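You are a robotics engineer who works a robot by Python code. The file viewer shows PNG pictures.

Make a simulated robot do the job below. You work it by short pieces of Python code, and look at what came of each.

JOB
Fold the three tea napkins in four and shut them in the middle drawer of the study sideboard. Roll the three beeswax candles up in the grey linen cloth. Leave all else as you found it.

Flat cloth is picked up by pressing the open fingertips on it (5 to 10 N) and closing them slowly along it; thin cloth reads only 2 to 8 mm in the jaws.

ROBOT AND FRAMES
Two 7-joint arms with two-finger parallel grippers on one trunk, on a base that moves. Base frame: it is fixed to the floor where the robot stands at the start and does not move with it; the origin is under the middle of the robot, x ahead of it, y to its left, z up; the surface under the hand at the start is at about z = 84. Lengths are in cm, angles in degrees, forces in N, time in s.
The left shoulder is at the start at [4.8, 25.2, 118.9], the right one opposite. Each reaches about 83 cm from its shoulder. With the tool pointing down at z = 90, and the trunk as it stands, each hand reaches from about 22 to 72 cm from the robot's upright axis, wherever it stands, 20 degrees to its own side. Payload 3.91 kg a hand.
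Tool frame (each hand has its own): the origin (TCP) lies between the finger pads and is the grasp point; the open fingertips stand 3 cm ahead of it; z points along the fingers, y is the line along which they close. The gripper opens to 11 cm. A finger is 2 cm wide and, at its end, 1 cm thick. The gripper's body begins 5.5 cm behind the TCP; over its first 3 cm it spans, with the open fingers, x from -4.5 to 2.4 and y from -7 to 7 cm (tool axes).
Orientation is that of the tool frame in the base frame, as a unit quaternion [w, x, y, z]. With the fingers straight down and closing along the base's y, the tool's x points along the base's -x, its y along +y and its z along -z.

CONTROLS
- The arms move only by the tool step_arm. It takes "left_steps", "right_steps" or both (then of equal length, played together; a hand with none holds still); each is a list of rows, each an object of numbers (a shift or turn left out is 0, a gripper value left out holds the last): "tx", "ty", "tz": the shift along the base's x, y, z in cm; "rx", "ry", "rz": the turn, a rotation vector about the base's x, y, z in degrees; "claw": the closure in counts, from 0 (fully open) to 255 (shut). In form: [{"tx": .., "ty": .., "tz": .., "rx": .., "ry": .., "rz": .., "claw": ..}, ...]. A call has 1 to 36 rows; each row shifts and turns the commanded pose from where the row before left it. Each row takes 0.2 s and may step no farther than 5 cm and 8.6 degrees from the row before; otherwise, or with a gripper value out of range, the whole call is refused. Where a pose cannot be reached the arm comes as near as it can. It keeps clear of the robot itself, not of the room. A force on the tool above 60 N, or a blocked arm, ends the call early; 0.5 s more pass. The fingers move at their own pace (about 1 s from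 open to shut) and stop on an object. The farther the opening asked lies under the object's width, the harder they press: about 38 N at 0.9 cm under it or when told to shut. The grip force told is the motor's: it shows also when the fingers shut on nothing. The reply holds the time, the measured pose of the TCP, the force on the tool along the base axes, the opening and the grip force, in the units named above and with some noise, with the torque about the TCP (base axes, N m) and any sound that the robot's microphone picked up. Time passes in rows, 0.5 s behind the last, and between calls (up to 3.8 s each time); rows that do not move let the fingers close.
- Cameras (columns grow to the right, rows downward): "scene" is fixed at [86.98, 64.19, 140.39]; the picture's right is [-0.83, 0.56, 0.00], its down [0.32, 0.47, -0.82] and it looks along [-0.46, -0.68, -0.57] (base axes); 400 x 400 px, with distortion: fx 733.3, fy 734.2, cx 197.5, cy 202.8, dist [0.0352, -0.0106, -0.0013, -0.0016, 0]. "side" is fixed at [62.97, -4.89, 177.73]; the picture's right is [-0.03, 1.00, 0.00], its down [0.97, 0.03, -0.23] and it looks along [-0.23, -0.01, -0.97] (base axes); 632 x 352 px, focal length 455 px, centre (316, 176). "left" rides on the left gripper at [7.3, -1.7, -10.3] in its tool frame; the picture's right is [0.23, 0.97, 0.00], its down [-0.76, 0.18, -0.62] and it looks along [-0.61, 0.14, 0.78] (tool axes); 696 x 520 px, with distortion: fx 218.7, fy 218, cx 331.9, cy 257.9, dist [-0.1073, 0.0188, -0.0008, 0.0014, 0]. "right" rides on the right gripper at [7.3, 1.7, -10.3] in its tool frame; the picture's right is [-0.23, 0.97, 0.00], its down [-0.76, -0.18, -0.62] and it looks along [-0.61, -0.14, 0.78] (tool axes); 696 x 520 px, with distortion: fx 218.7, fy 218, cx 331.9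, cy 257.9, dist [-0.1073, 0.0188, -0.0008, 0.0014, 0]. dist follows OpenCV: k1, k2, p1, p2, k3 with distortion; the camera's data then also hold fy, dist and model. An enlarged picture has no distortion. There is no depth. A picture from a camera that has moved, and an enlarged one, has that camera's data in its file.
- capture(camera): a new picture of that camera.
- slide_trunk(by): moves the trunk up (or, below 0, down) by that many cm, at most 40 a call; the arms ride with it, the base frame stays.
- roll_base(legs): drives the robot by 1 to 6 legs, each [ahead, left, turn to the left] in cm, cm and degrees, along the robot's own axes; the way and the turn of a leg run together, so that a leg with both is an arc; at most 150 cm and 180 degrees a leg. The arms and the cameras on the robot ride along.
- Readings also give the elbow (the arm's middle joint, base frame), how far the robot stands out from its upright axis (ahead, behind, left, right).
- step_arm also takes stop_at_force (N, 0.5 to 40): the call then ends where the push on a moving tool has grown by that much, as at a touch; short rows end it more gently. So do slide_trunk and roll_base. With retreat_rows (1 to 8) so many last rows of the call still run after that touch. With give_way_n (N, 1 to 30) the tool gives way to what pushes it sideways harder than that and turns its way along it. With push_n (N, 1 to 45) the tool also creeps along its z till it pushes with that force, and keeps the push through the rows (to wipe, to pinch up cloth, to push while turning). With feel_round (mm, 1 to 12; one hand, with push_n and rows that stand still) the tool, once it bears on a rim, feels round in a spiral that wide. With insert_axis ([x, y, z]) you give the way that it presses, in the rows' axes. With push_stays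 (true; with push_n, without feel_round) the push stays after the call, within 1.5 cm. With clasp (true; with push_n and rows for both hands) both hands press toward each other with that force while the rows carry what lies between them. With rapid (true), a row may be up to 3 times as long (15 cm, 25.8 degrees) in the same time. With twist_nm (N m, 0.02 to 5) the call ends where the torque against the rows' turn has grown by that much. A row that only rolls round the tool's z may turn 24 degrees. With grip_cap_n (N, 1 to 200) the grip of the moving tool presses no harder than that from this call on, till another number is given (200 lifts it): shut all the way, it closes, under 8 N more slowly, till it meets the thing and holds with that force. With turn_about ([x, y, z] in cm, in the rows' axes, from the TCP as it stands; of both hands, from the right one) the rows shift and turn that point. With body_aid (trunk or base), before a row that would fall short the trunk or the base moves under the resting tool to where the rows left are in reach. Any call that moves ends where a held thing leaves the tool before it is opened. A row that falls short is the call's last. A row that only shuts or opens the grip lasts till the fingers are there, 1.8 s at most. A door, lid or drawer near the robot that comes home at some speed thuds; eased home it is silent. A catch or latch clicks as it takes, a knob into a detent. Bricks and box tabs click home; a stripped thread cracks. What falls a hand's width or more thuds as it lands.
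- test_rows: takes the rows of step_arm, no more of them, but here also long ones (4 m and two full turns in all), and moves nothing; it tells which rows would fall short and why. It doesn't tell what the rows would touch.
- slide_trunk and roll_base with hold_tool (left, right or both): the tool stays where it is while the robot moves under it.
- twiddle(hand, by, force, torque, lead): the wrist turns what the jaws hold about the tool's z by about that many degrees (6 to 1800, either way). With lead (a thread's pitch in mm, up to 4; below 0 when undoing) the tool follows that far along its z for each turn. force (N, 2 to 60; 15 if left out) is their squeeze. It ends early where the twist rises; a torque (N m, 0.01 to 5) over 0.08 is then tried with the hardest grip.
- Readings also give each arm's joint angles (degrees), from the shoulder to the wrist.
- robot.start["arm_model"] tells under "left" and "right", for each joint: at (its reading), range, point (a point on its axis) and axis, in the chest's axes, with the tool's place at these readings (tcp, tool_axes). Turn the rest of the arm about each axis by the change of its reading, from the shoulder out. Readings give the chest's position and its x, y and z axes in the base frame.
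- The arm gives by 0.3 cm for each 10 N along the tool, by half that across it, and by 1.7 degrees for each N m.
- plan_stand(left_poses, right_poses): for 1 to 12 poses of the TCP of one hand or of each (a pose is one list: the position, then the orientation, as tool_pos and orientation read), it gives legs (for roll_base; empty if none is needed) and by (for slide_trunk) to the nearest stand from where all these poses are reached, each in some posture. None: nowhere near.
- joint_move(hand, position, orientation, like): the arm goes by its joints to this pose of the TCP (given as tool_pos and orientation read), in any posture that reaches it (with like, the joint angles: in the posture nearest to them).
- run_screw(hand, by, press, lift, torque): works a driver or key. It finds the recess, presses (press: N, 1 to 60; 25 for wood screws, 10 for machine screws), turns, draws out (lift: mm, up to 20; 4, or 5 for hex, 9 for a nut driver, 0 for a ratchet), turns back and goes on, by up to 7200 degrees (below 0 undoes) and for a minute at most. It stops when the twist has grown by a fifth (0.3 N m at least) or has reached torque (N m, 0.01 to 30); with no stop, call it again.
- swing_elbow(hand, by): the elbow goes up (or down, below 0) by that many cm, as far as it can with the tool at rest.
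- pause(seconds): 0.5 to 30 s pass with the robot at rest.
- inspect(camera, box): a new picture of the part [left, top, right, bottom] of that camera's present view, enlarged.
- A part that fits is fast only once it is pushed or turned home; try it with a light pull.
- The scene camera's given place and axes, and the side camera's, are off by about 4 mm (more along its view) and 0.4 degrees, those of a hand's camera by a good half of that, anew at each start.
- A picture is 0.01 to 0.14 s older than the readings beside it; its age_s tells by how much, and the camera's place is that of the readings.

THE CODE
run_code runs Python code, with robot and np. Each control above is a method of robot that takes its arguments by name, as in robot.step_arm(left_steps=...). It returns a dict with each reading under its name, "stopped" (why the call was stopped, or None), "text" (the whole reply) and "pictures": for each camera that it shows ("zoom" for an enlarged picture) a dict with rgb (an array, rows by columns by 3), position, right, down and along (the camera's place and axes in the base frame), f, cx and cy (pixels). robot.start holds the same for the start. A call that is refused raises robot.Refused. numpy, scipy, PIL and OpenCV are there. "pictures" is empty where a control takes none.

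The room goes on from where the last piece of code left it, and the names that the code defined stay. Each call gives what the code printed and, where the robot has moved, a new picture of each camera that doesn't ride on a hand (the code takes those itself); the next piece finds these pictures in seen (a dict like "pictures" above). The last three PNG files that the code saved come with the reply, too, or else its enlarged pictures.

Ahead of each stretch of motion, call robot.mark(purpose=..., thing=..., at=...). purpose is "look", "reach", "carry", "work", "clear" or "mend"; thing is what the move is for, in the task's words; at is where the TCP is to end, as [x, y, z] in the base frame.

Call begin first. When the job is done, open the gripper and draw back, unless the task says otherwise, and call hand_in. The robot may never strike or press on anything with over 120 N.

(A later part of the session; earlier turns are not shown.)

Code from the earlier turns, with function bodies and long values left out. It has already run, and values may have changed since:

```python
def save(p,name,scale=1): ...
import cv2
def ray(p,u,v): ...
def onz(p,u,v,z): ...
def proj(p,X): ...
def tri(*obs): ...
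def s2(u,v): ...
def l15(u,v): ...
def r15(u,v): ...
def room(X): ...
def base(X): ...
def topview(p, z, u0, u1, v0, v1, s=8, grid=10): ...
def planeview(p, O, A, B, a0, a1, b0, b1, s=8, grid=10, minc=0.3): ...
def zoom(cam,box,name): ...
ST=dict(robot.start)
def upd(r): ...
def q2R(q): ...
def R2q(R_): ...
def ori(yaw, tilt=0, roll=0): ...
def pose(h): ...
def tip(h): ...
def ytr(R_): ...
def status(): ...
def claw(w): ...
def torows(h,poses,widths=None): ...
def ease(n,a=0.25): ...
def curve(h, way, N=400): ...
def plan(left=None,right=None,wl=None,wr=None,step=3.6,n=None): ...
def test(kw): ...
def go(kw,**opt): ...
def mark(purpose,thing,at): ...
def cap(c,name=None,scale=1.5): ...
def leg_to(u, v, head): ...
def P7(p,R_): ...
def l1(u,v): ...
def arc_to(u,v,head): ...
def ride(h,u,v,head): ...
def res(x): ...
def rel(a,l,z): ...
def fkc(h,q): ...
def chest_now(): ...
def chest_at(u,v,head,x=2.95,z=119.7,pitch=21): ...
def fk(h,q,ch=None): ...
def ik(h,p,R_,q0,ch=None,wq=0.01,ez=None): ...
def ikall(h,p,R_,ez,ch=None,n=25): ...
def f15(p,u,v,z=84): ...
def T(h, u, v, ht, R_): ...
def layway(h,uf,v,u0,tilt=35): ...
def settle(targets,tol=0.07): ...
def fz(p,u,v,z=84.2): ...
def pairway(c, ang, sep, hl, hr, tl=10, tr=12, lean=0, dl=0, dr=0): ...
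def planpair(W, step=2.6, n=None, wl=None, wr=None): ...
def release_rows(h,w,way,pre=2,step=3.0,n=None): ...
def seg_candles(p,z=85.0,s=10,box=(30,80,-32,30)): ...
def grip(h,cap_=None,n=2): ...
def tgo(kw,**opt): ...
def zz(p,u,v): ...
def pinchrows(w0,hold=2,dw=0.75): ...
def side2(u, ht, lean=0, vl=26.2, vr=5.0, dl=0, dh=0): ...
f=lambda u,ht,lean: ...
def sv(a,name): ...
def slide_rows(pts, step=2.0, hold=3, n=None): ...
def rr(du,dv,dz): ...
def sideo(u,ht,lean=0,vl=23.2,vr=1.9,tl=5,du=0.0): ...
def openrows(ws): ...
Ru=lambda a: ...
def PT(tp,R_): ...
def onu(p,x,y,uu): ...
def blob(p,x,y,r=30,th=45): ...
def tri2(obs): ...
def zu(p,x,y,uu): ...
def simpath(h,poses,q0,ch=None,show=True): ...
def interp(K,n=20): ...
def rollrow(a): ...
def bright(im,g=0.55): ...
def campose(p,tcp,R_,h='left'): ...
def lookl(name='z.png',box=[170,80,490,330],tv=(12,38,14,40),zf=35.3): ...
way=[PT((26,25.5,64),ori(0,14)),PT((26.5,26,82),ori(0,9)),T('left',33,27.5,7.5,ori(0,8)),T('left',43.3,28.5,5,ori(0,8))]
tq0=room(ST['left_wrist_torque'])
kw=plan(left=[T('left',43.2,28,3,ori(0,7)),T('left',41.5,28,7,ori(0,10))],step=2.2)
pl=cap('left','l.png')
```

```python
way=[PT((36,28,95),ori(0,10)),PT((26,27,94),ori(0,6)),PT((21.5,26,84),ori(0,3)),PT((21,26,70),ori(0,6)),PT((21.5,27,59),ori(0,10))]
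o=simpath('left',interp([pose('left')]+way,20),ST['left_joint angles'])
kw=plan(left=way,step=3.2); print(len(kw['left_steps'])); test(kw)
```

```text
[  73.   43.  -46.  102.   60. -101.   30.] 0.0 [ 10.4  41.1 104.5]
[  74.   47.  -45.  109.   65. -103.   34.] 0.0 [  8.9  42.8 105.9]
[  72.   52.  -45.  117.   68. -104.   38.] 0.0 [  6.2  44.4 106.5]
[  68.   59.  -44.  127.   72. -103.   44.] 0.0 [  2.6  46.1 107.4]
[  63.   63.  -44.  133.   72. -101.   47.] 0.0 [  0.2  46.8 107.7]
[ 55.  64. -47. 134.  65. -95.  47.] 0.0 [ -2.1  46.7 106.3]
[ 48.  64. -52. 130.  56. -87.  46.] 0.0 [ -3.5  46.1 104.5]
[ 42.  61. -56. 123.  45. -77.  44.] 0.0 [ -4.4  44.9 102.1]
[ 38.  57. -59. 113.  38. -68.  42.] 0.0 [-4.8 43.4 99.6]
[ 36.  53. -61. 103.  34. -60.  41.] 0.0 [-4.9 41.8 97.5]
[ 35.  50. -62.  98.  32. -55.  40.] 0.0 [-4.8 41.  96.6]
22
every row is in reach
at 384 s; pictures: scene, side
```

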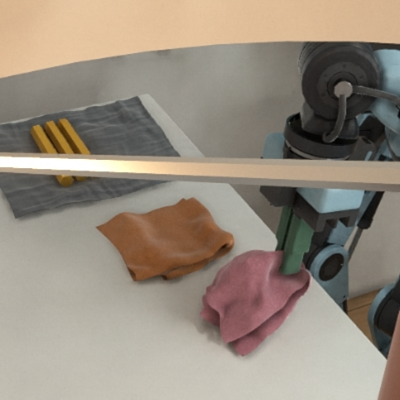

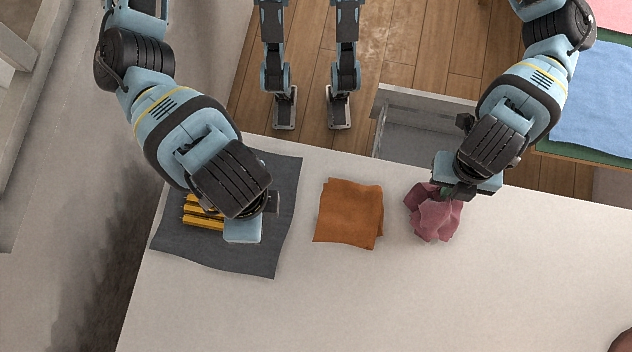

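```python
status()
way=[PT((36,28,95),ori(0,10)),PT((26,27,94),ori(0,6)),PT((21.8,26,84),ori(0,4)),PT((21.5,25.5,74),ori(0,8))]
kw=plan(left=way,step=3.2); print(len(kw['left_steps']))
tgo(kw); status()
pl=cap('left','l.png'); z=zoom('side',[370,80,510,190],'z.png')
```

```text
left tcp [40.9  27.86 93.08] tip [41.4  27.85 90.12] ytr [ 0.03  9.56 -0.08] w 0.3 grip 38.2 F [ 0.04 -0.81 -0.2 ] elbow [ 10.73  40.28 103.6 ] q [72.1, 40.8, -46.1, 98.6, 57.9, -99.6, 28.8]
right tcp [ 54.75  -4.94 107.34] tip [ 54.98  -4.88 104.35] ytr [100.06   0.4   -4.46] w 1.92 grip 0.1 F [-0.03  0.2  -0.1 ] elbow [ 36.59 -27.64 112.99] q [97.9, 6.2, -48.4, 65.7, 54.5, -115.3, -43.3]
robot [-6.06 -9.62] heading 12.1 chest [ -3.01  -8.98 119.5 ] trunk [-44.6, 6.8] out [66.0, 28.0, 54.0, 34.0] clock 383.9 stopped None
16
left tcp [21.04 25.58 76.81] tip [21.48 25.59 73.84] ytr [-0.22  8.39  0.18] w 0.3 grip 38.1 F [-0.24 -0.35  0.  ] elbow [ -5.08  44.79 101.79] q [39.6, 60.6, -54.2, 124.5, 42.2, -76.2, 44.7]
right tcp [ 54.75  -4.94 107.31] tip [ 54.98  -4.88 104.32] ytr [100.06   0.4   -4.46] w 1.92 grip 0.1 F [ 0.08  0.12 -0.1 ] elbow [ 36.59 -27.64 112.99] q [97.9, 6.2, -48.4, 65.7, 54.6, -115.3, -43.3]
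robot [-6.06 -9.62] heading 12.1 chest [ -2.99  -8.98 119.45] trunk [-44.6, 6.8] out [66.0, 28.0, 61.0, 34.0] clock 387.8 stopped None
at 389 s; pictures: scene, side, l.png, z.png
```

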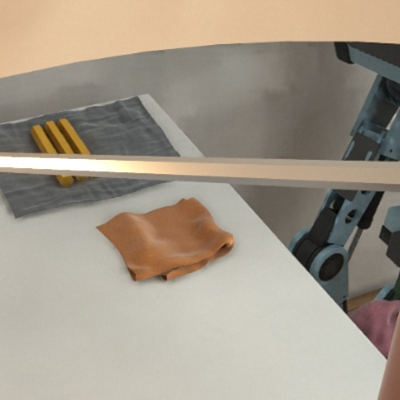

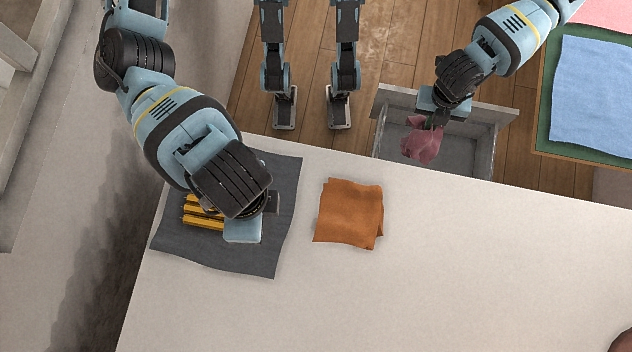

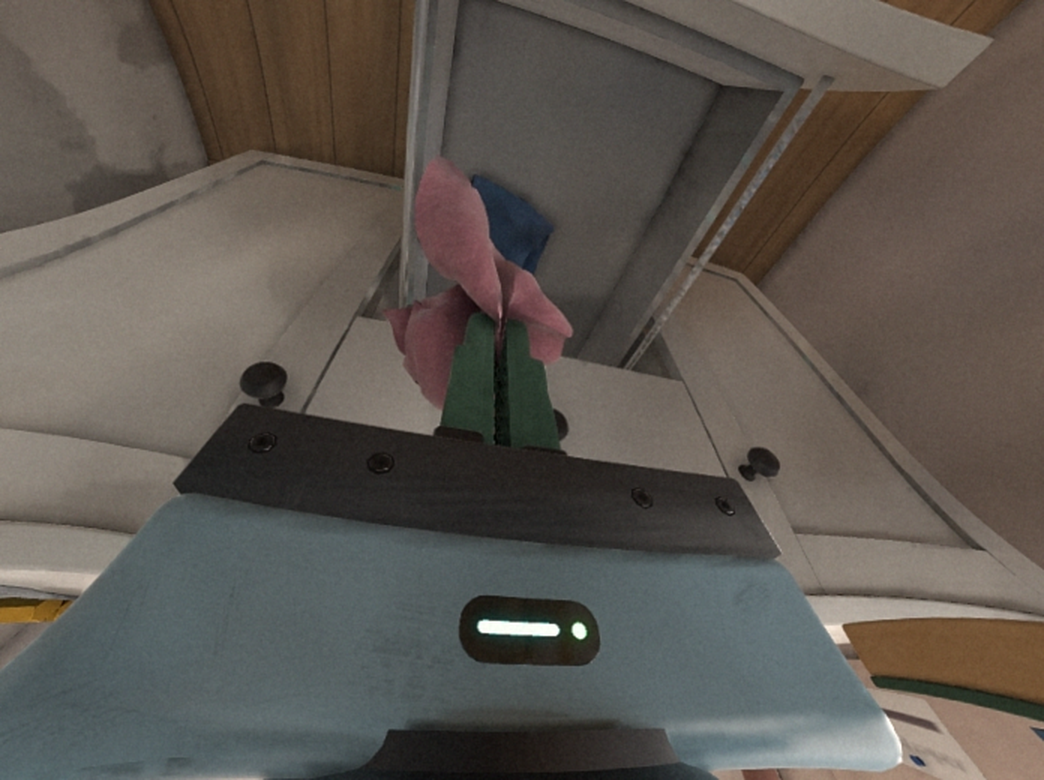

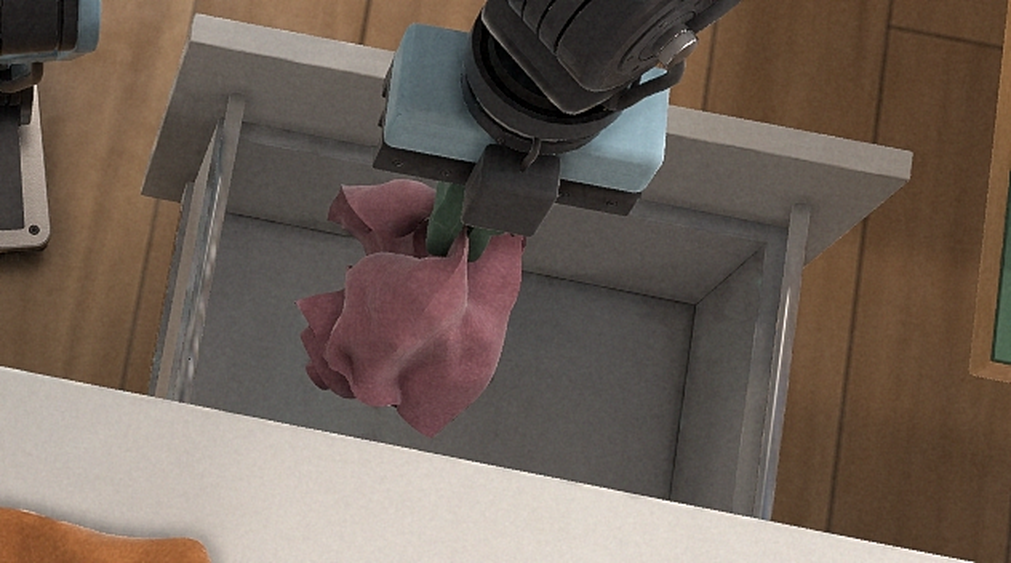

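```python
for a_ in ((440,158),(385,310),(571,335)):
    for b_ in ((343,186),(328,216),(296,302),(310,378),(431,437),(524,240)):
        X,e=tri2([(pl,a_[0]/1.5-.17,a_[1]/1.5-.17),(z,b_[0]/1.6-.19,b_[1]/1.6-.19)])
        if e[0]<0.5: print(a_,b_,X.round(1),round(e[0],2))
r=upd(robot.swing_elbow(hand='left',by=-7)); print(room(ST['left_elbow']),ST['left_joint angles'])
way=[PT((23,27,63),ori(0,12)),PT((26.5,33,55.5),ori(0,18))]
o=simpath('left',interp([pose('left')]+way,8),ST['left_joint angles'])
kw=plan(left=way,step=3.2); print(len(kw['left_steps']))
tgo(kw); status()
pl=cap('left','l.png')
```

```text
(440, 158) (343, 186) [16.7 21.1 65.8] 0.05
(440, 158) (328, 216) [17.4 20.9 63.2] 0.18
(385, 310) (343, 186) [20.6 20.4 74.8] 0.38
(385, 310) (328, 216) [21.6 20.  73.4] 0.31
(385, 310) (296, 302) [24.6 19.3 69.5] 0.1
(571, 335) (524, 240) [20.9 29.  73.6] 0.03
[-9.32 39.37 95.  ] [20.0, 47.0, -27.2, 124.5, 35.7, -88.2, 30.1]
[ 19.  46. -29. 120.  33. -83.  29.] 0.0 [-9.7 38.7 94.4]
[ 18.  43. -31. 110.  29. -73.  25.] 0.0 [-9.9 37.3 93.2]
[ 18.  40. -32. 100.  27. -63.  21.] 0.0 [-9.5 36.  92.2]
[ 21.  38. -32.  88.  30. -53.  15.] 0.0 [-8.2 35.5 91.6]
[ 23.  37. -32.  81.  32. -48.  11.] 0.0 [-7.2 35.3 91.4]
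9
left tcp [25.57 32.98 58.31] tip [26.5  32.98 55.46] ytr [-0.06 18.02 -0.02] w 0.3 grip 38.5 F [-0.44 -0.38 -0.4 ] elbow [-7.17 35.3  91.39] q [23.0, 37.3, -32.1, 80.9, 32.1, -47.5, 10.5]
right tcp [ 54.76  -4.94 107.29] tip [ 54.99  -4.88 104.3 ] ytr [100.06   0.4   -4.46] w 1.92 grip 0.1 F [ 0.06  0.21 -0.1 ] elbow [ 36.59 -27.64 112.99] q [97.8, 6.2, -48.4, 65.7, 54.5, -115.2, -43.3]
robot [-6.06 -9.62] heading 12.1 chest [ -3.    -8.98 119.49] trunk [-44.6, 6.8] out [66.0, 28.0, 52.0, 34.0] clock 392.3 stopped None
at 393 s; pictures: scene, side, l.png
```

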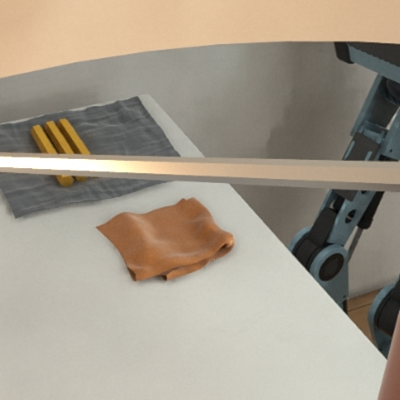

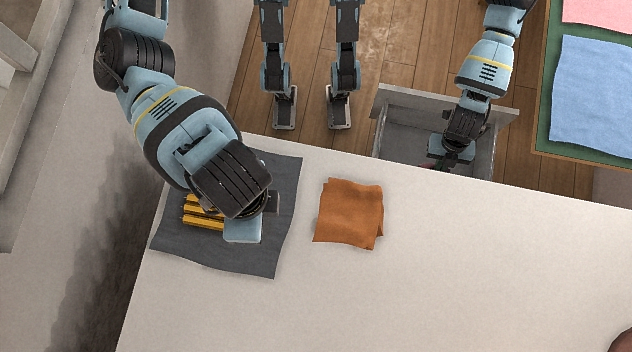

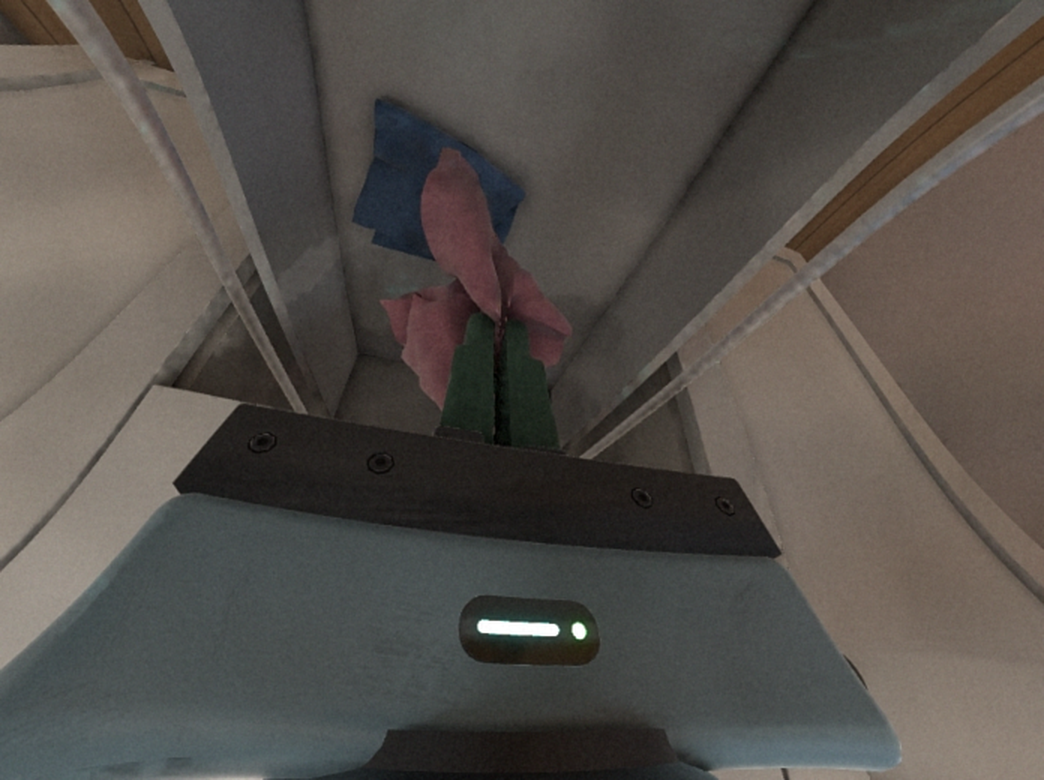

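```python
z=lookl(box=[220,70,440,290]); z0=z
r=upd(robot.slide_trunk(by=-7)); status()
way=[PT((31,39,48.8),ori(0,23)),PT((35,41,48.2),ori(0,28))]
o=simpath('left',interp([pose('left')]+way,4),ST['left_joint angles'])
print([ (lambda p,R_: (p+R_.apply([-4.5,0,-5.5])).round(1))(*w) for w in way],[ (lambda p,R_: (p+R_.apply([-4.5,0,-11])).round(1))(*w) for w in way])
```

```text
left tcp [25.58 32.97 51.41] tip [26.51 32.96 48.56] ytr [ 0.06 18.02 -0.04] w 0.3 grip 38.1 F [-0.16 -0.23 -0.8 ] elbow [-7.83 34.45 83.29] q [24.5, 35.4, -24.6, 85.5, 29.7, -50.3, 7.5]
right tcp [ 54.74  -4.95 100.43] tip [54.97 -4.89 97.44] ytr [100.06   0.4   -4.46] w 1.92 grip 0.0 F [ 0.06  0.21 -0.3 ] elbow [ 38.89 -29.17 106.  ] q [106.7, 9.9, -53.0, 72.4, 61.7, -115.1, -37.3]
robot [-6.06 -9.62] heading 12.1 chest [ -0.97  -8.54 112.21] trunk [-37.6, 13.8] out [66.0, 30.0, 51.0, 36.0] clock 394.4 stopped None
[ 28.  36. -23.  79.  35. -47.   0.] 0.0 [-6.3 35.  83.5]
[ 34.  33. -20.  68.  42. -41. -12.] 0.0 [-2.9 34.5 83.2]
[ 37.  30. -18.  62.  44. -38. -19.] 0.0 [-1.2 33.5 82.7]
[array([31.8, 39. , 58.4]), array([35. , 41. , 57.8])] [array([29.7, 39. , 63.4]), array([32.4, 41. , 62.7])]
at 395 s; pictures: scene, side, z.png, tv.png
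```

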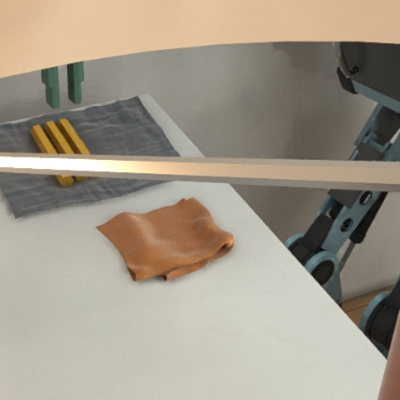

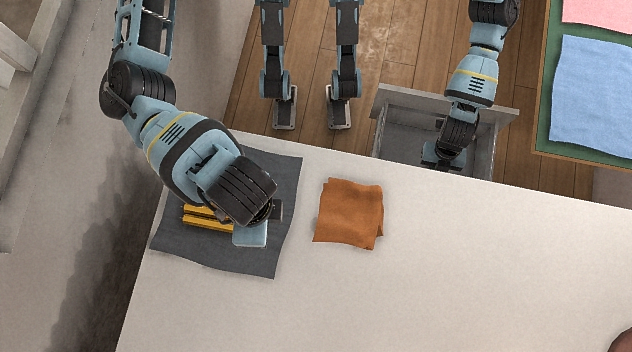

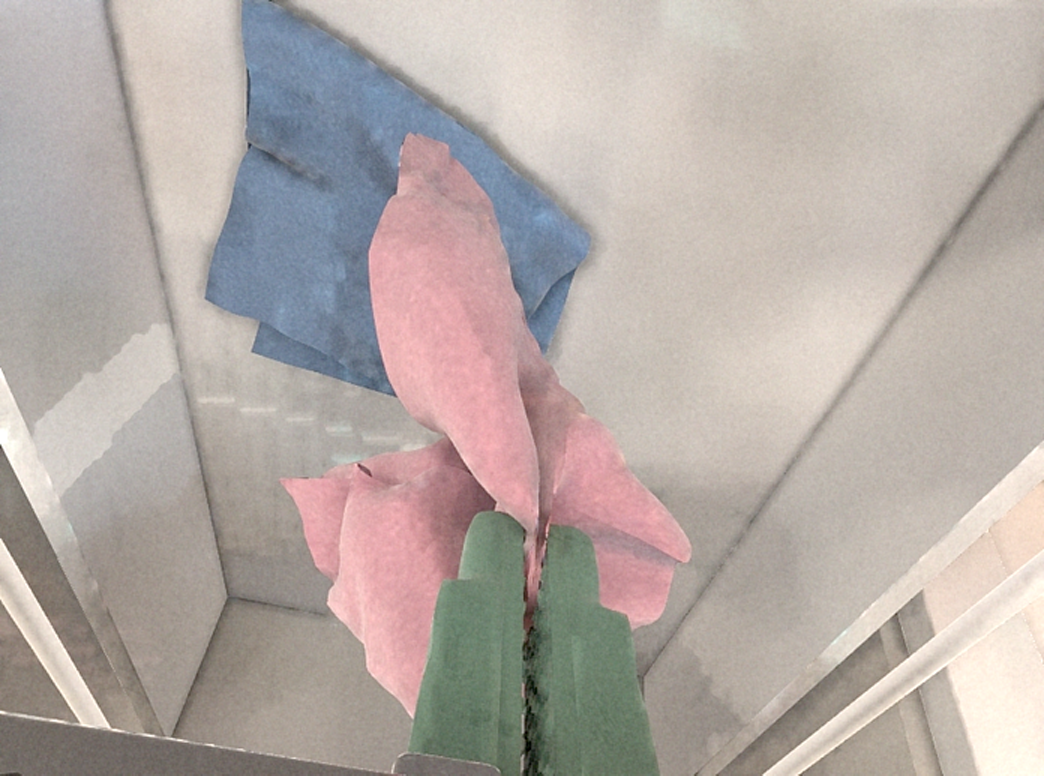

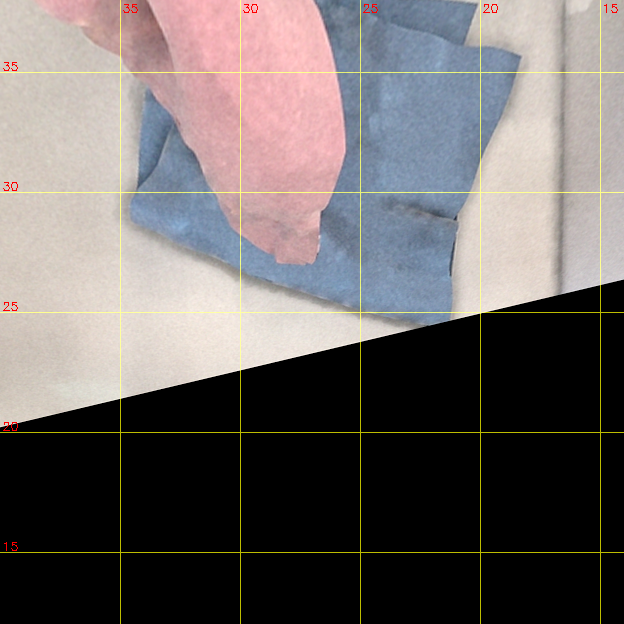

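```python
vv=40.5
way=[PT((31,38.5,48.8),ori(0,23)),PT((35,vv,47.8),ori(0,28))]
kw=plan(left=way,step=2.8); tgo(kw); status()
z=lookl(box=[220,50,440,270],name='z0.png')
way=[PT((34.5,vv,46),ori(0,27)),PT((31,vv,44.6),ori(0,24)),PT((27.3,vv,42.5),ori(0,19)),PT((23.8,vv,39.8),ori(0,13)),PT((21,vv,37.7),ori(0,8)),PT((19.3,vv,36.5),ori(0,4))]
kw=plan(left=way,step=1.8); print(len(kw['left_steps'])); test(kw)
```

```text
left tcp [33.66 40.53 50.46] tip [35.06 40.54 47.81] ytr [-0.32 27.85  0.32] w 0.3 grip 37.9 F [-0.11 -0.53  0.2 ] elbow [-0.77 34.79 83.59] q [38.7, 33.3, -26.0, 61.6, 45.7, -34.8, -12.8]
right tcp [ 54.75  -4.96 100.34] tip [54.98 -4.9  97.35] ytr [100.06   0.4   -4.46] w 1.92 grip 0.0 F [ 0.06  0.21 -0.2 ] elbow [ 38.89 -29.17 106.  ] q [106.6, 9.9, -53.0, 72.3, 61.6, -115.0, -37.4]
robot [-6.06 -9.62] heading 12.1 chest [ -0.96  -8.54 112.21] trunk [-37.6, 13.8] out [66.0, 30.0, 50.0, 36.0] clock 396.7 stopped None
14
every row is in reach
at 397 s; pictures: scene, side, z0.png, tv.png
```

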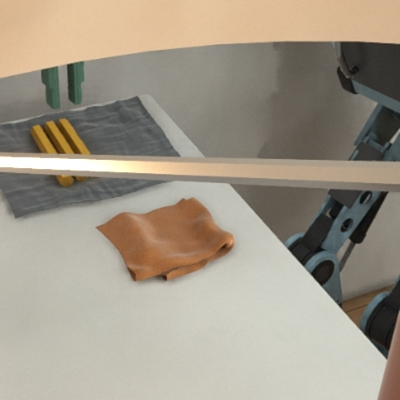

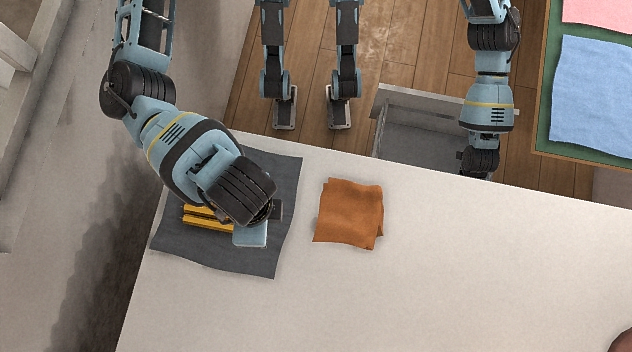

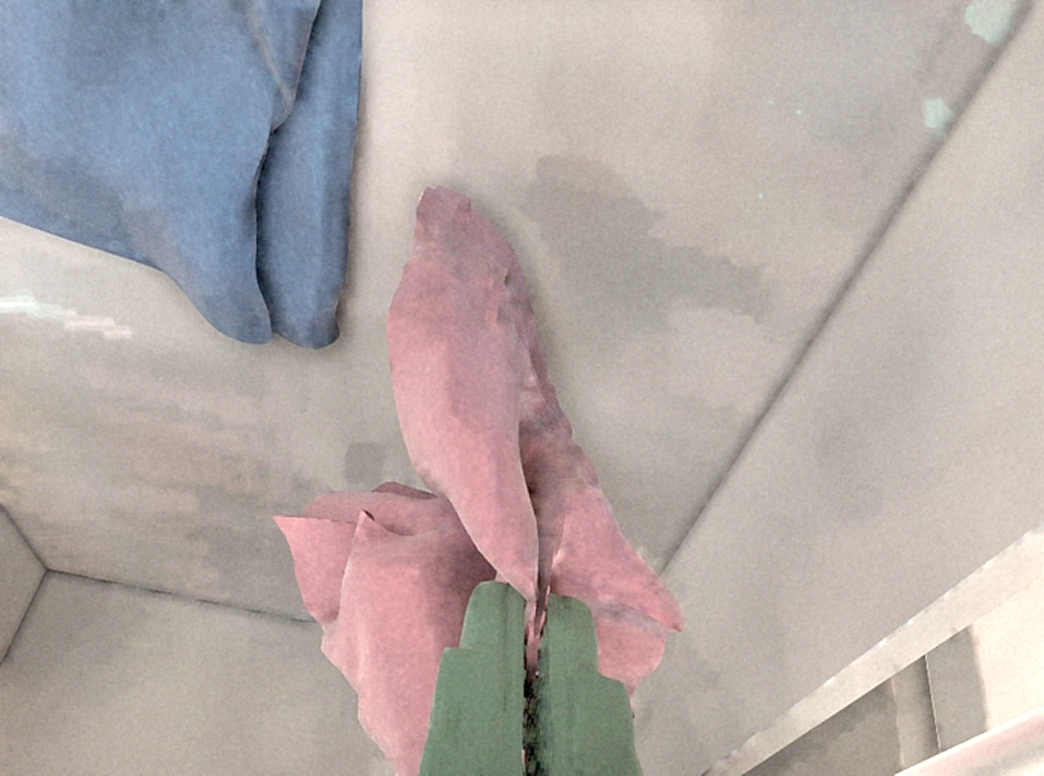

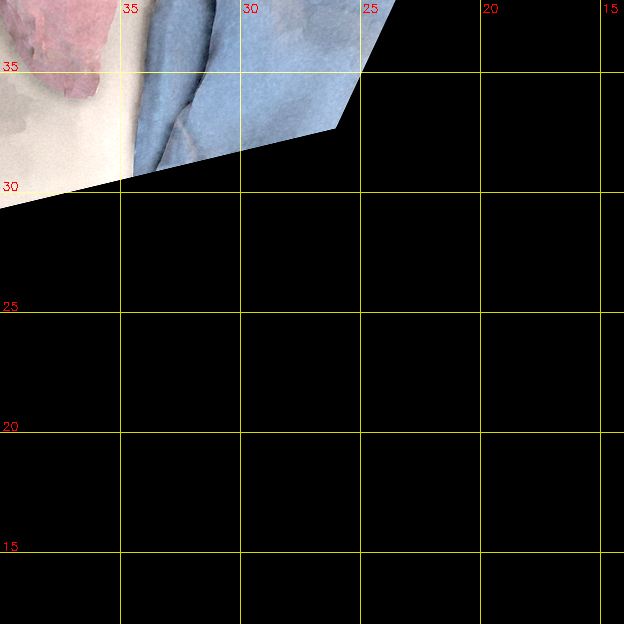

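```python
way=[PT((34.2,vv,46.8),ori(0,27)),PT((31,vv,45.2),ori(0,24)),PT((27.3,vv,42.9),ori(0,19)),PT((23.8,vv,40.0),ori(0,13)),PT((21,vv,37.8),ori(0,8)),PT((19.3,vv,36.6),ori(0,4))]
kw=plan(left=way,step=1.8); tgo(kw); status(); tq0=room(ST['left_wrist_torque'])
z=lookl(tv=(10,36,26,52)); z2=zoom('side',[420,110,520,190],'z2.png'); sv(cv2.resize(bright(z2['rgb'],0.5),None,fx=1.5,fy=1.5),'z2.png')
```

```text
left tcp [19.04 40.51 39.53] tip [19.25 40.49 36.54] ytr [ 0.07  4.05 -0.34] w 0.3 grip 38.0 F [ 0.43 -0.13  0.4 ] elbow [-0.24 32.34 82.2 ] q [38.5, 28.7, -31.1, 40.2, 48.1, -39.9, -20.2]
right tcp [ 54.75  -4.96 100.33] tip [54.98 -4.9  97.34] ytr [100.06   0.4   -4.46] w 1.92 grip 0.0 F [ 0.1   0.02 -0.1 ] elbow [ 38.89 -29.17 106.  ] q [106.5, 9.9, -53.0, 72.3, 61.6, -115.0, -37.4]
robot [-6.06 -9.62] heading 12.1 chest [ -0.96  -8.54 112.21] trunk [-37.6, 13.8] out [66.0, 30.0, 50.0, 36.0] clock 400.6 stopped None
at 401 s; pictures: scene, side, z.png, tv.png, z2.png
```

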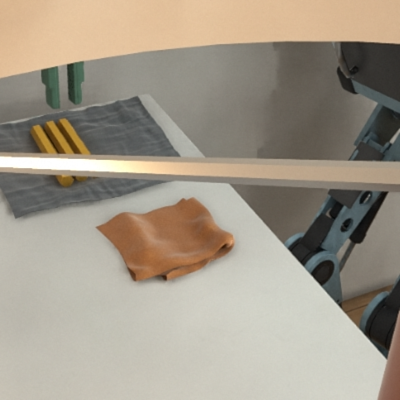

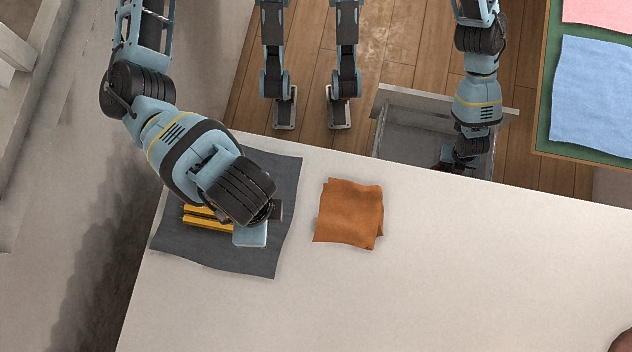

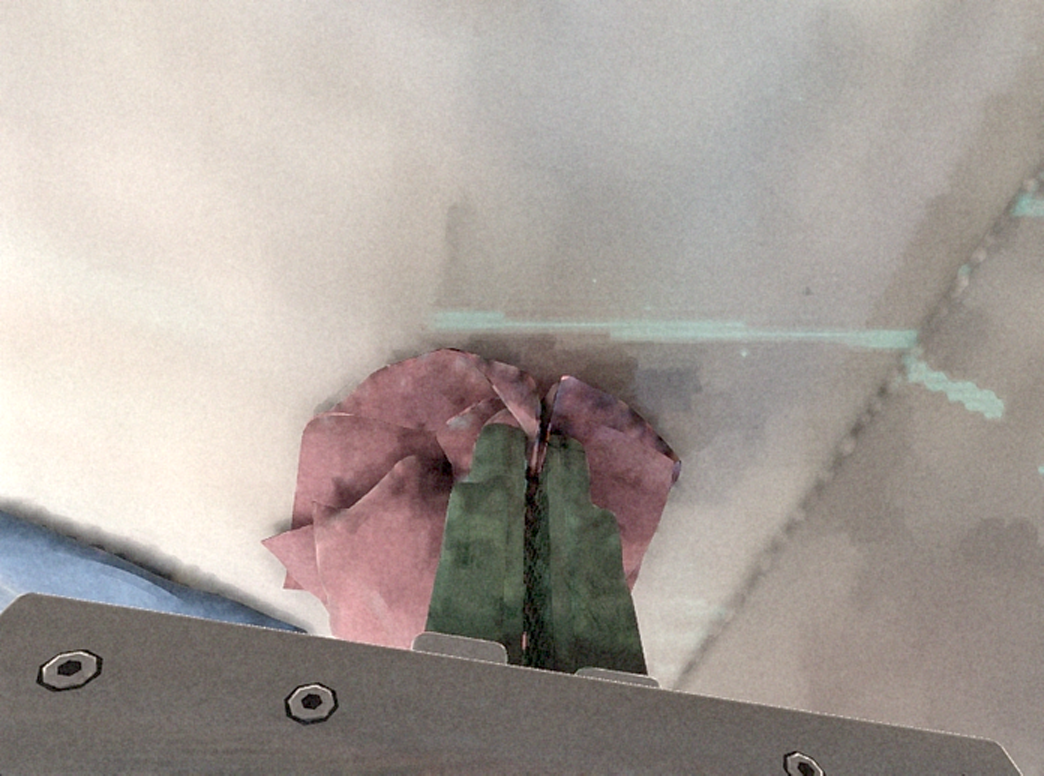

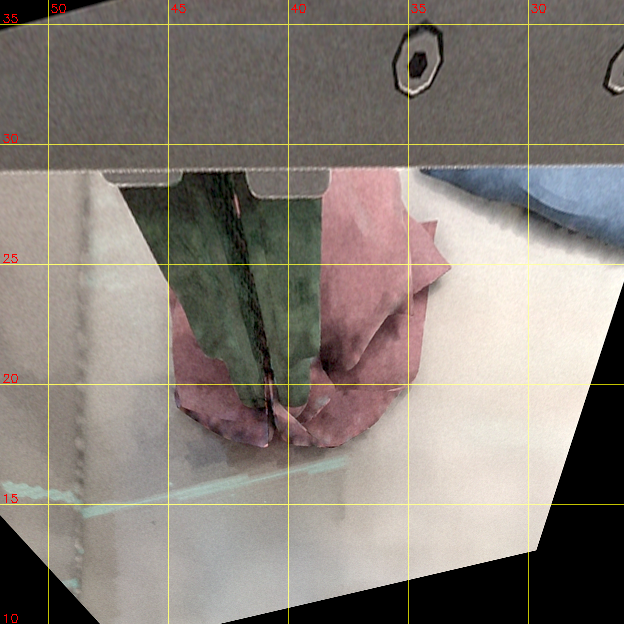

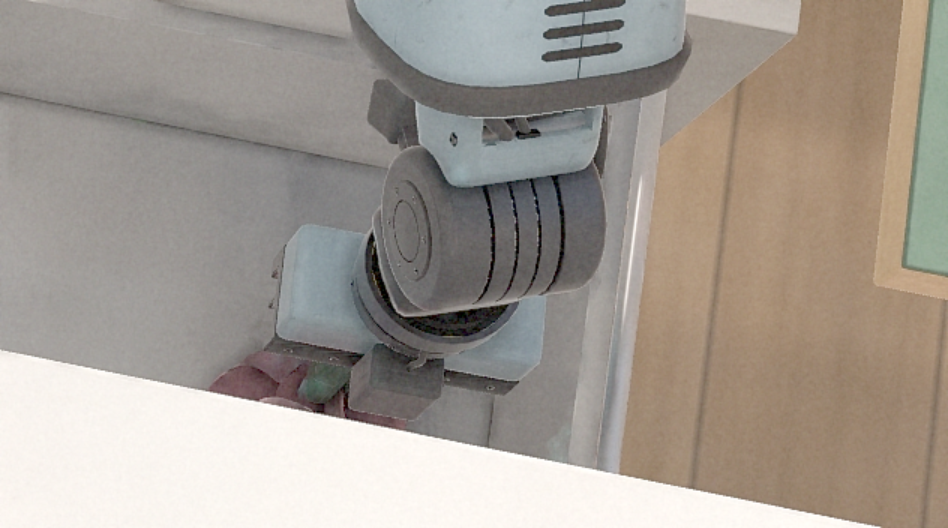

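```python
mark('work','pink tea napkin',PT((19.5,vv,35.3),ori(0,4))[0])
r=go(dict(left_steps=[rr(0.2,0,-0.6)]+[dict(tx=0.)]*4),push_n=9)
print(tip('left'),room(ST['left_wrist_force']),room(ST['left_wrist_torque'])-tq0,ST['stopped'])
r=go(dict(left_steps=[dict(claw=claw(w)) for w in (1.4,2.3,3.2,4.1,5.0,5.7)]),push_n=9)
status(); print(room(ST['left_wrist_torque'])-tq0)
z=lookl(tv=(10,36,26,52))
```

```text
[19.55 40.58 35.44] [-1.07 -1.41  7.4 ] [-0.03 -0.02 -0.01] None
left tcp [19.44 40.59 38.36] tip [19.65 40.59 35.37] ytr [0.17 4.02 0.  ] w 5.66 grip 0.1 F [-0.65 -2.05 10.4 ] elbow [ 2.31 31.1  82.  ] q [42.6, 25.3, -30.8, 30.2, 50.5, -36.7, -26.3]
right tcp [ 54.73  -5.05 100.31] tip [54.95 -4.98 97.32] ytr [100.06   0.4   -4.46] w 1.92 grip 0.1 F [ 0.08  0.12 -0.2 ] elbow [ 38.89 -29.17 106.  ] q [106.5, 9.9, -53.0, 72.3, 61.6, -115.0, -37.4]
robot [-6.06 -9.62] heading 12.1 chest [ -0.99  -8.62 112.22] trunk [-37.6, 13.8] out [66.0, 30.0, 50.0, 37.0] clock 403.5 stopped None
[ 0.27 -0.    0.  ]
at 404 s; pictures: scene, side, z.png, tv.png
```

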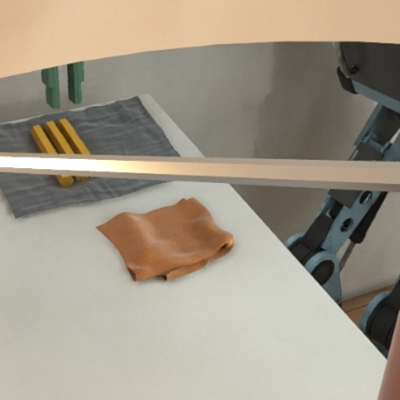

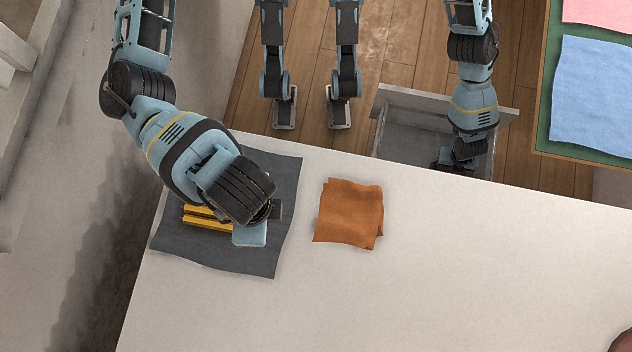

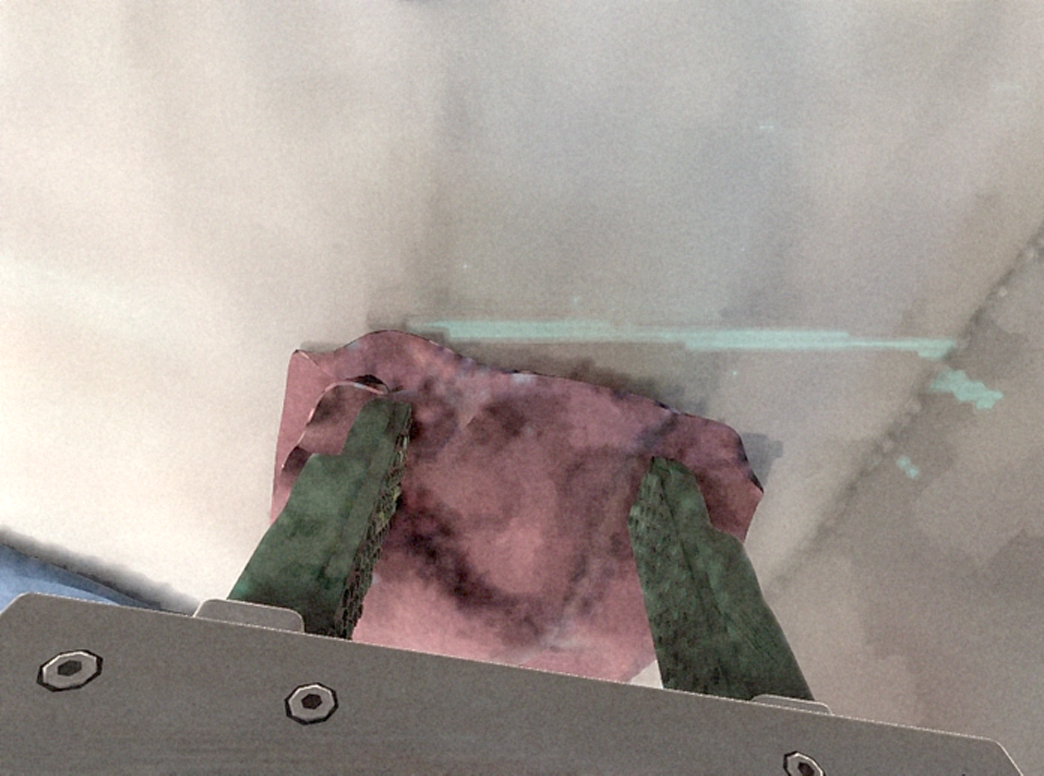

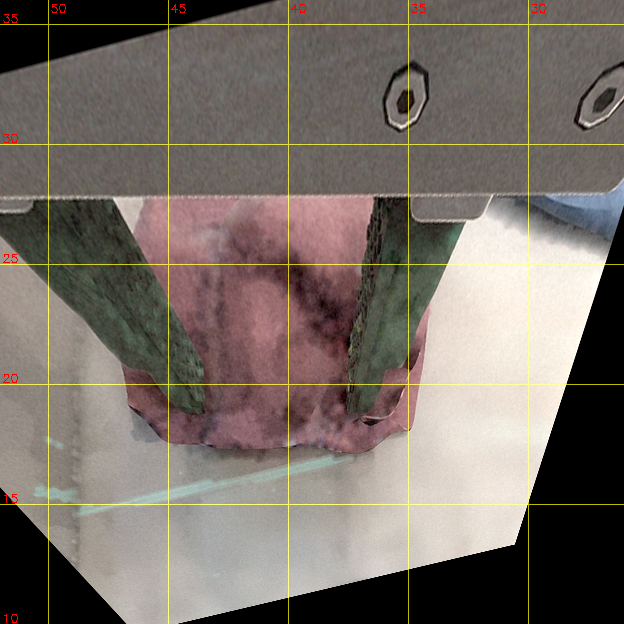

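```python
mark('clear','pink tea napkin',PT((26,35,46),ori(0,10))[0])
kw=plan(left=[PT(tip('left')+[0.2,-0.1,3.3],ori(0,4)),PT((23,39.3,43),ori(0,7)),PT((27,37,47),ori(0,10))],step=2.6); tgo(kw); status()
z=lookl(box=[200,40,500,300],tv=(12,42,20,52))
```

```text
left tcp [26.32 36.93 49.69] tip [26.84 36.92 46.73] ytr [ 0.17  9.92 -0.29] w 5.7 grip 0.0 F [-0.18 -0.13 -0.1 ] elbow [-3.68 35.63 83.9 ] q [33.6, 36.2, -29.0, 73.3, 38.2, -54.3, 0.9]
right tcp [ 54.77  -4.97 100.31] tip [55.   -4.91 97.32] ytr [100.06   0.4   -4.46] w 1.92 grip 0.1 F [0.1  0.02 0.1 ] elbow [ 38.89 -29.17 106.  ] q [106.5, 9.9, -53.0, 72.3, 61.6, -115.0, -37.4]
robot [-6.06 -9.62] heading 12.1 chest [ -0.96  -8.55 112.22] trunk [-37.7, 13.7] out [66.0, 30.0, 51.0, 36.0] clock 405.6 stopped None
at 406 s; pictures: scene, side, z.png, tv.png
```

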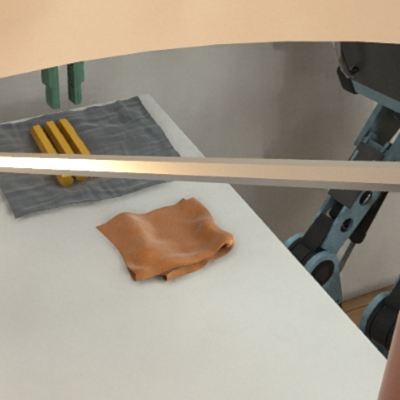

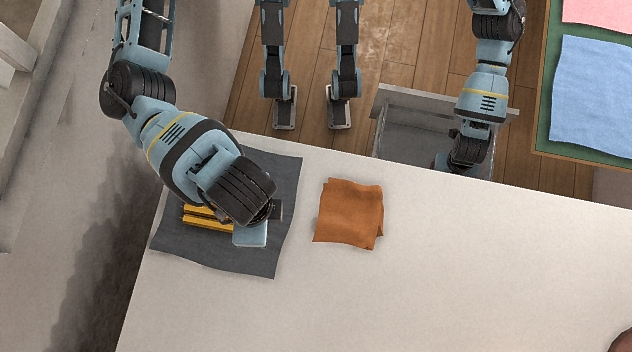

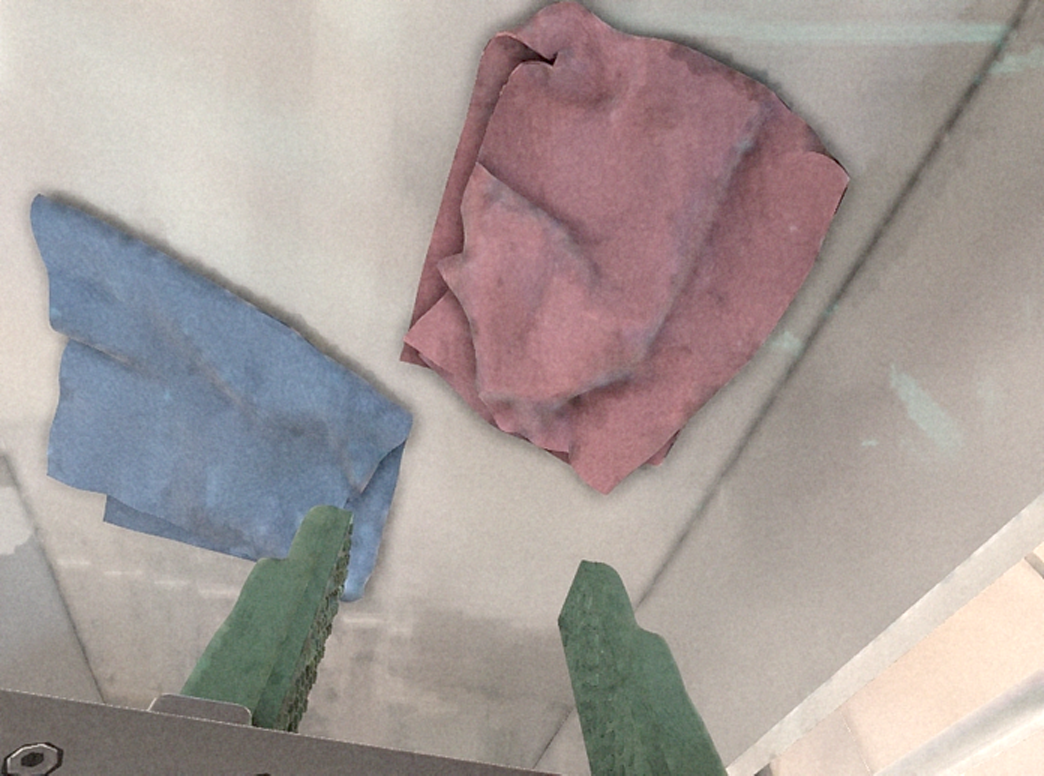

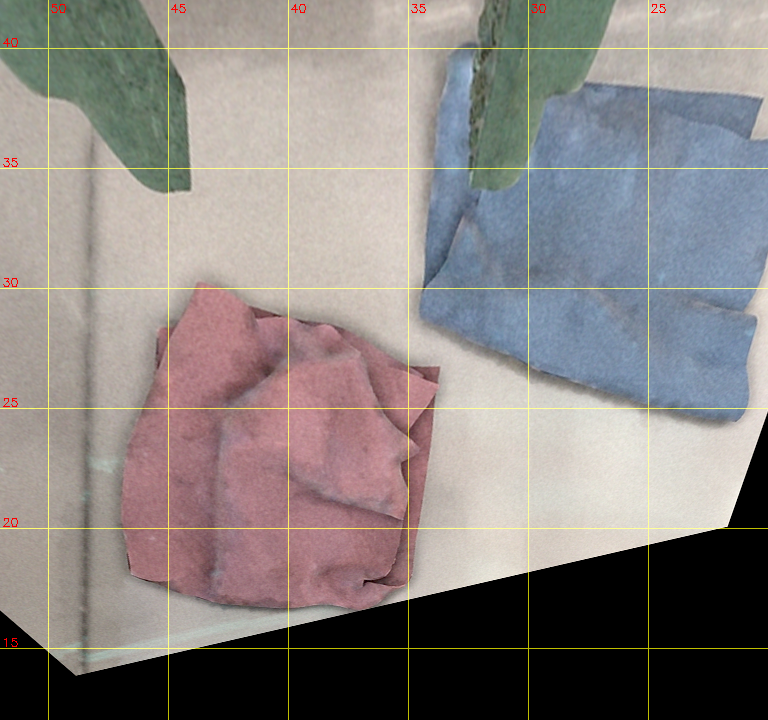

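```python
zA=robot.inspect(camera='left',box=[305,30,455,200])['pictures']['zoom']
im=bright(zA['rgb'],0.8); print(im.shape); sv(cv2.resize(im,None,fx=1.6,fy=1.6,interpolation=cv2.INTER_CUBIC),'zA.png')
z2=robot.inspect(camera='side',box=[425,140,485,185])['pictures']['zoom']; sv(cv2.resize(bright(z2['rgb'],0.5),None,fx=1.6,fy=1.6),'z2.png')
```

```text
(517, 696, 3)
at 406 s; pictures: zA.png, z2.png
```

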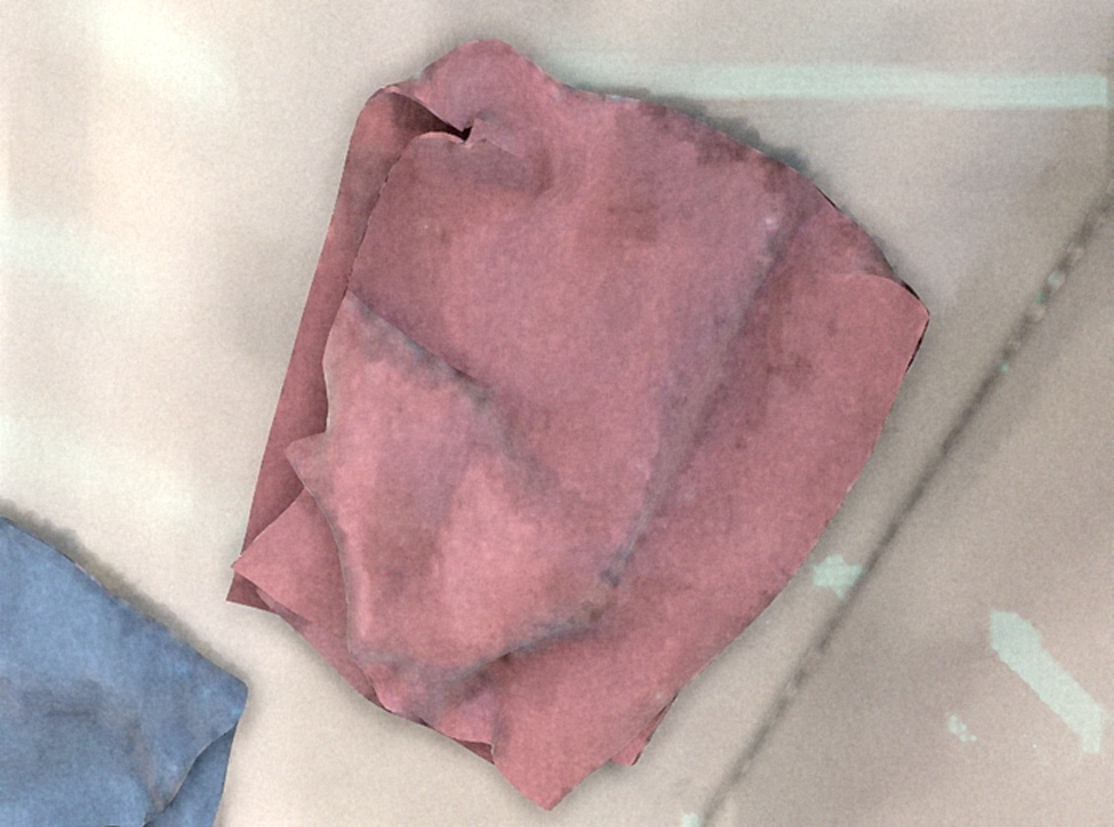

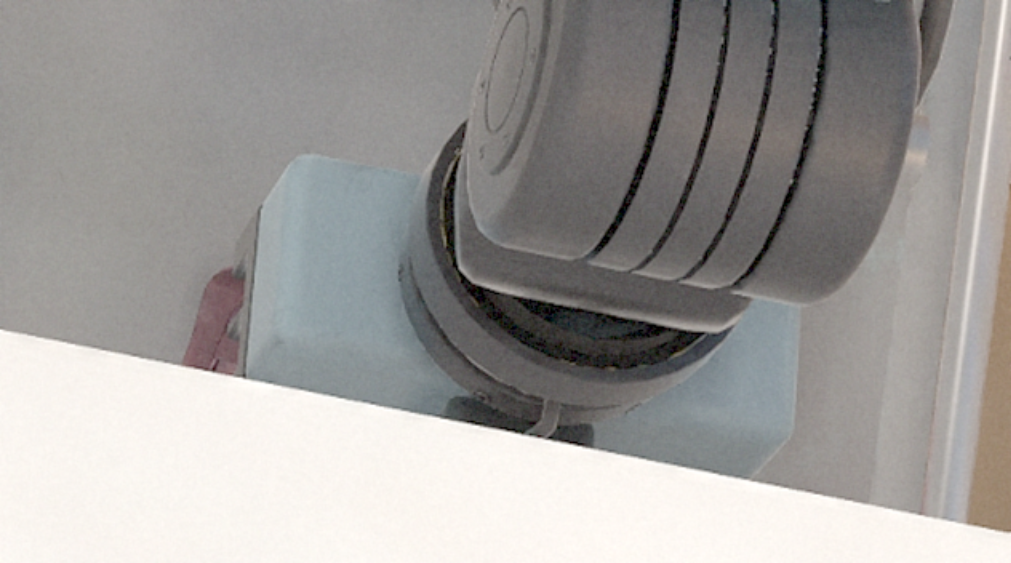

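```python
mark('reach','orange tea napkin',T('left',43,10.5,0,ori(0,6))[0])
r=upd(robot.slide_trunk(by=7)); print(room(ST['left_elbow']),tip('left'))
way=[PT((26.3,28,59),ori(0,11))]
kw=plan(left=way,wl=5.6,step=4.0); tgo(kw)
pB=cap('left'); c_=proj(pB,base(np.array([[23,40.5,36.]])))[0]; print(c_)
zB=robot.inspect(camera='left',box=[int(c_[0]-65),max(0,int(c_[1]-65)),int(c_[0]+65),max(0,int(c_[1]-65))+130])['pictures']['zoom']
sv(cv2.resize(bright(zB['rgb'],0.8),None,fx=1.6,fy=1.6,interpolation=cv2.INTER_CUBIC),'zB.png')
way=[PT((26,20,72),ori(0,9)),PT((27,14.5,85),ori(0,7)),T('left',34,11.5,7.5,ori(0,7)),T('left',42.8,10.7,5,ori(0,7))]
o=simpath('left',interp([pose('left')]+way,8),ST['left_joint angles'])
kw=plan(left=way,wl=5.6,step=4.0); print(len(kw['left_steps']))
tgo(kw); status()
pl=cap('left','l.png'); sv(topview(pl,84.4,34,60,-2,24,s=24,grid=5),'tv.png')
```

```text
[-3.69 33.46 90.5 ] [26.77 36.86 53.61]
[428.95 120.47]
[ 21.  31. -27. 106.  24. -81.  19.] 0.0 [-7.2 32.3 89.7]
[  31.   27.  -31.  125.   28. -110.   31.] 0.0 [-1.7 31.3 89.5]
[  63.   32.  -51.  126.   53. -114.   57.] 0.0 [10.9 35.6 98.1]
[  73.   23.  -53.  107.   53. -111.   51.] 0.0 [ 16.5  32.1 100.6]
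[  76.   20.  -57.   95.   52. -104.   46.] 0.0 [ 18.3  30.7 101.9]
16
left tcp [42.46 10.71 91.63] tip [42.83 10.71 88.65] ytr [-0.2   7.01  0.17] w 5.7 grip 0.1 F [-0.49 -0.09  0.  ] elbow [ 19.07  32.62 105.19] q [83.4, 23.6, -67.0, 94.9, 59.7, -97.8, 50.1]
right tcp [ 54.74  -4.94 107.27] tip [ 54.97  -4.88 104.28] ytr [100.06   0.4   -4.46] w 1.92 grip 0.0 F [ 0.06  0.21 -0.1 ] elbow [ 36.5  -27.64 113.  ] q [97.5, 6.2, -48.3, 65.7, 54.3, -115.1, -43.3]
robot [-6.06 -9.62] heading 12.1 chest [ -3.04  -9.   119.62] trunk [-44.7, 6.7] out [66.0, 28.0, 44.0, 34.0] clock 411.9 stopped None
at 412 s; pictures: scene, side, zB.png, l.png, tv.png
```

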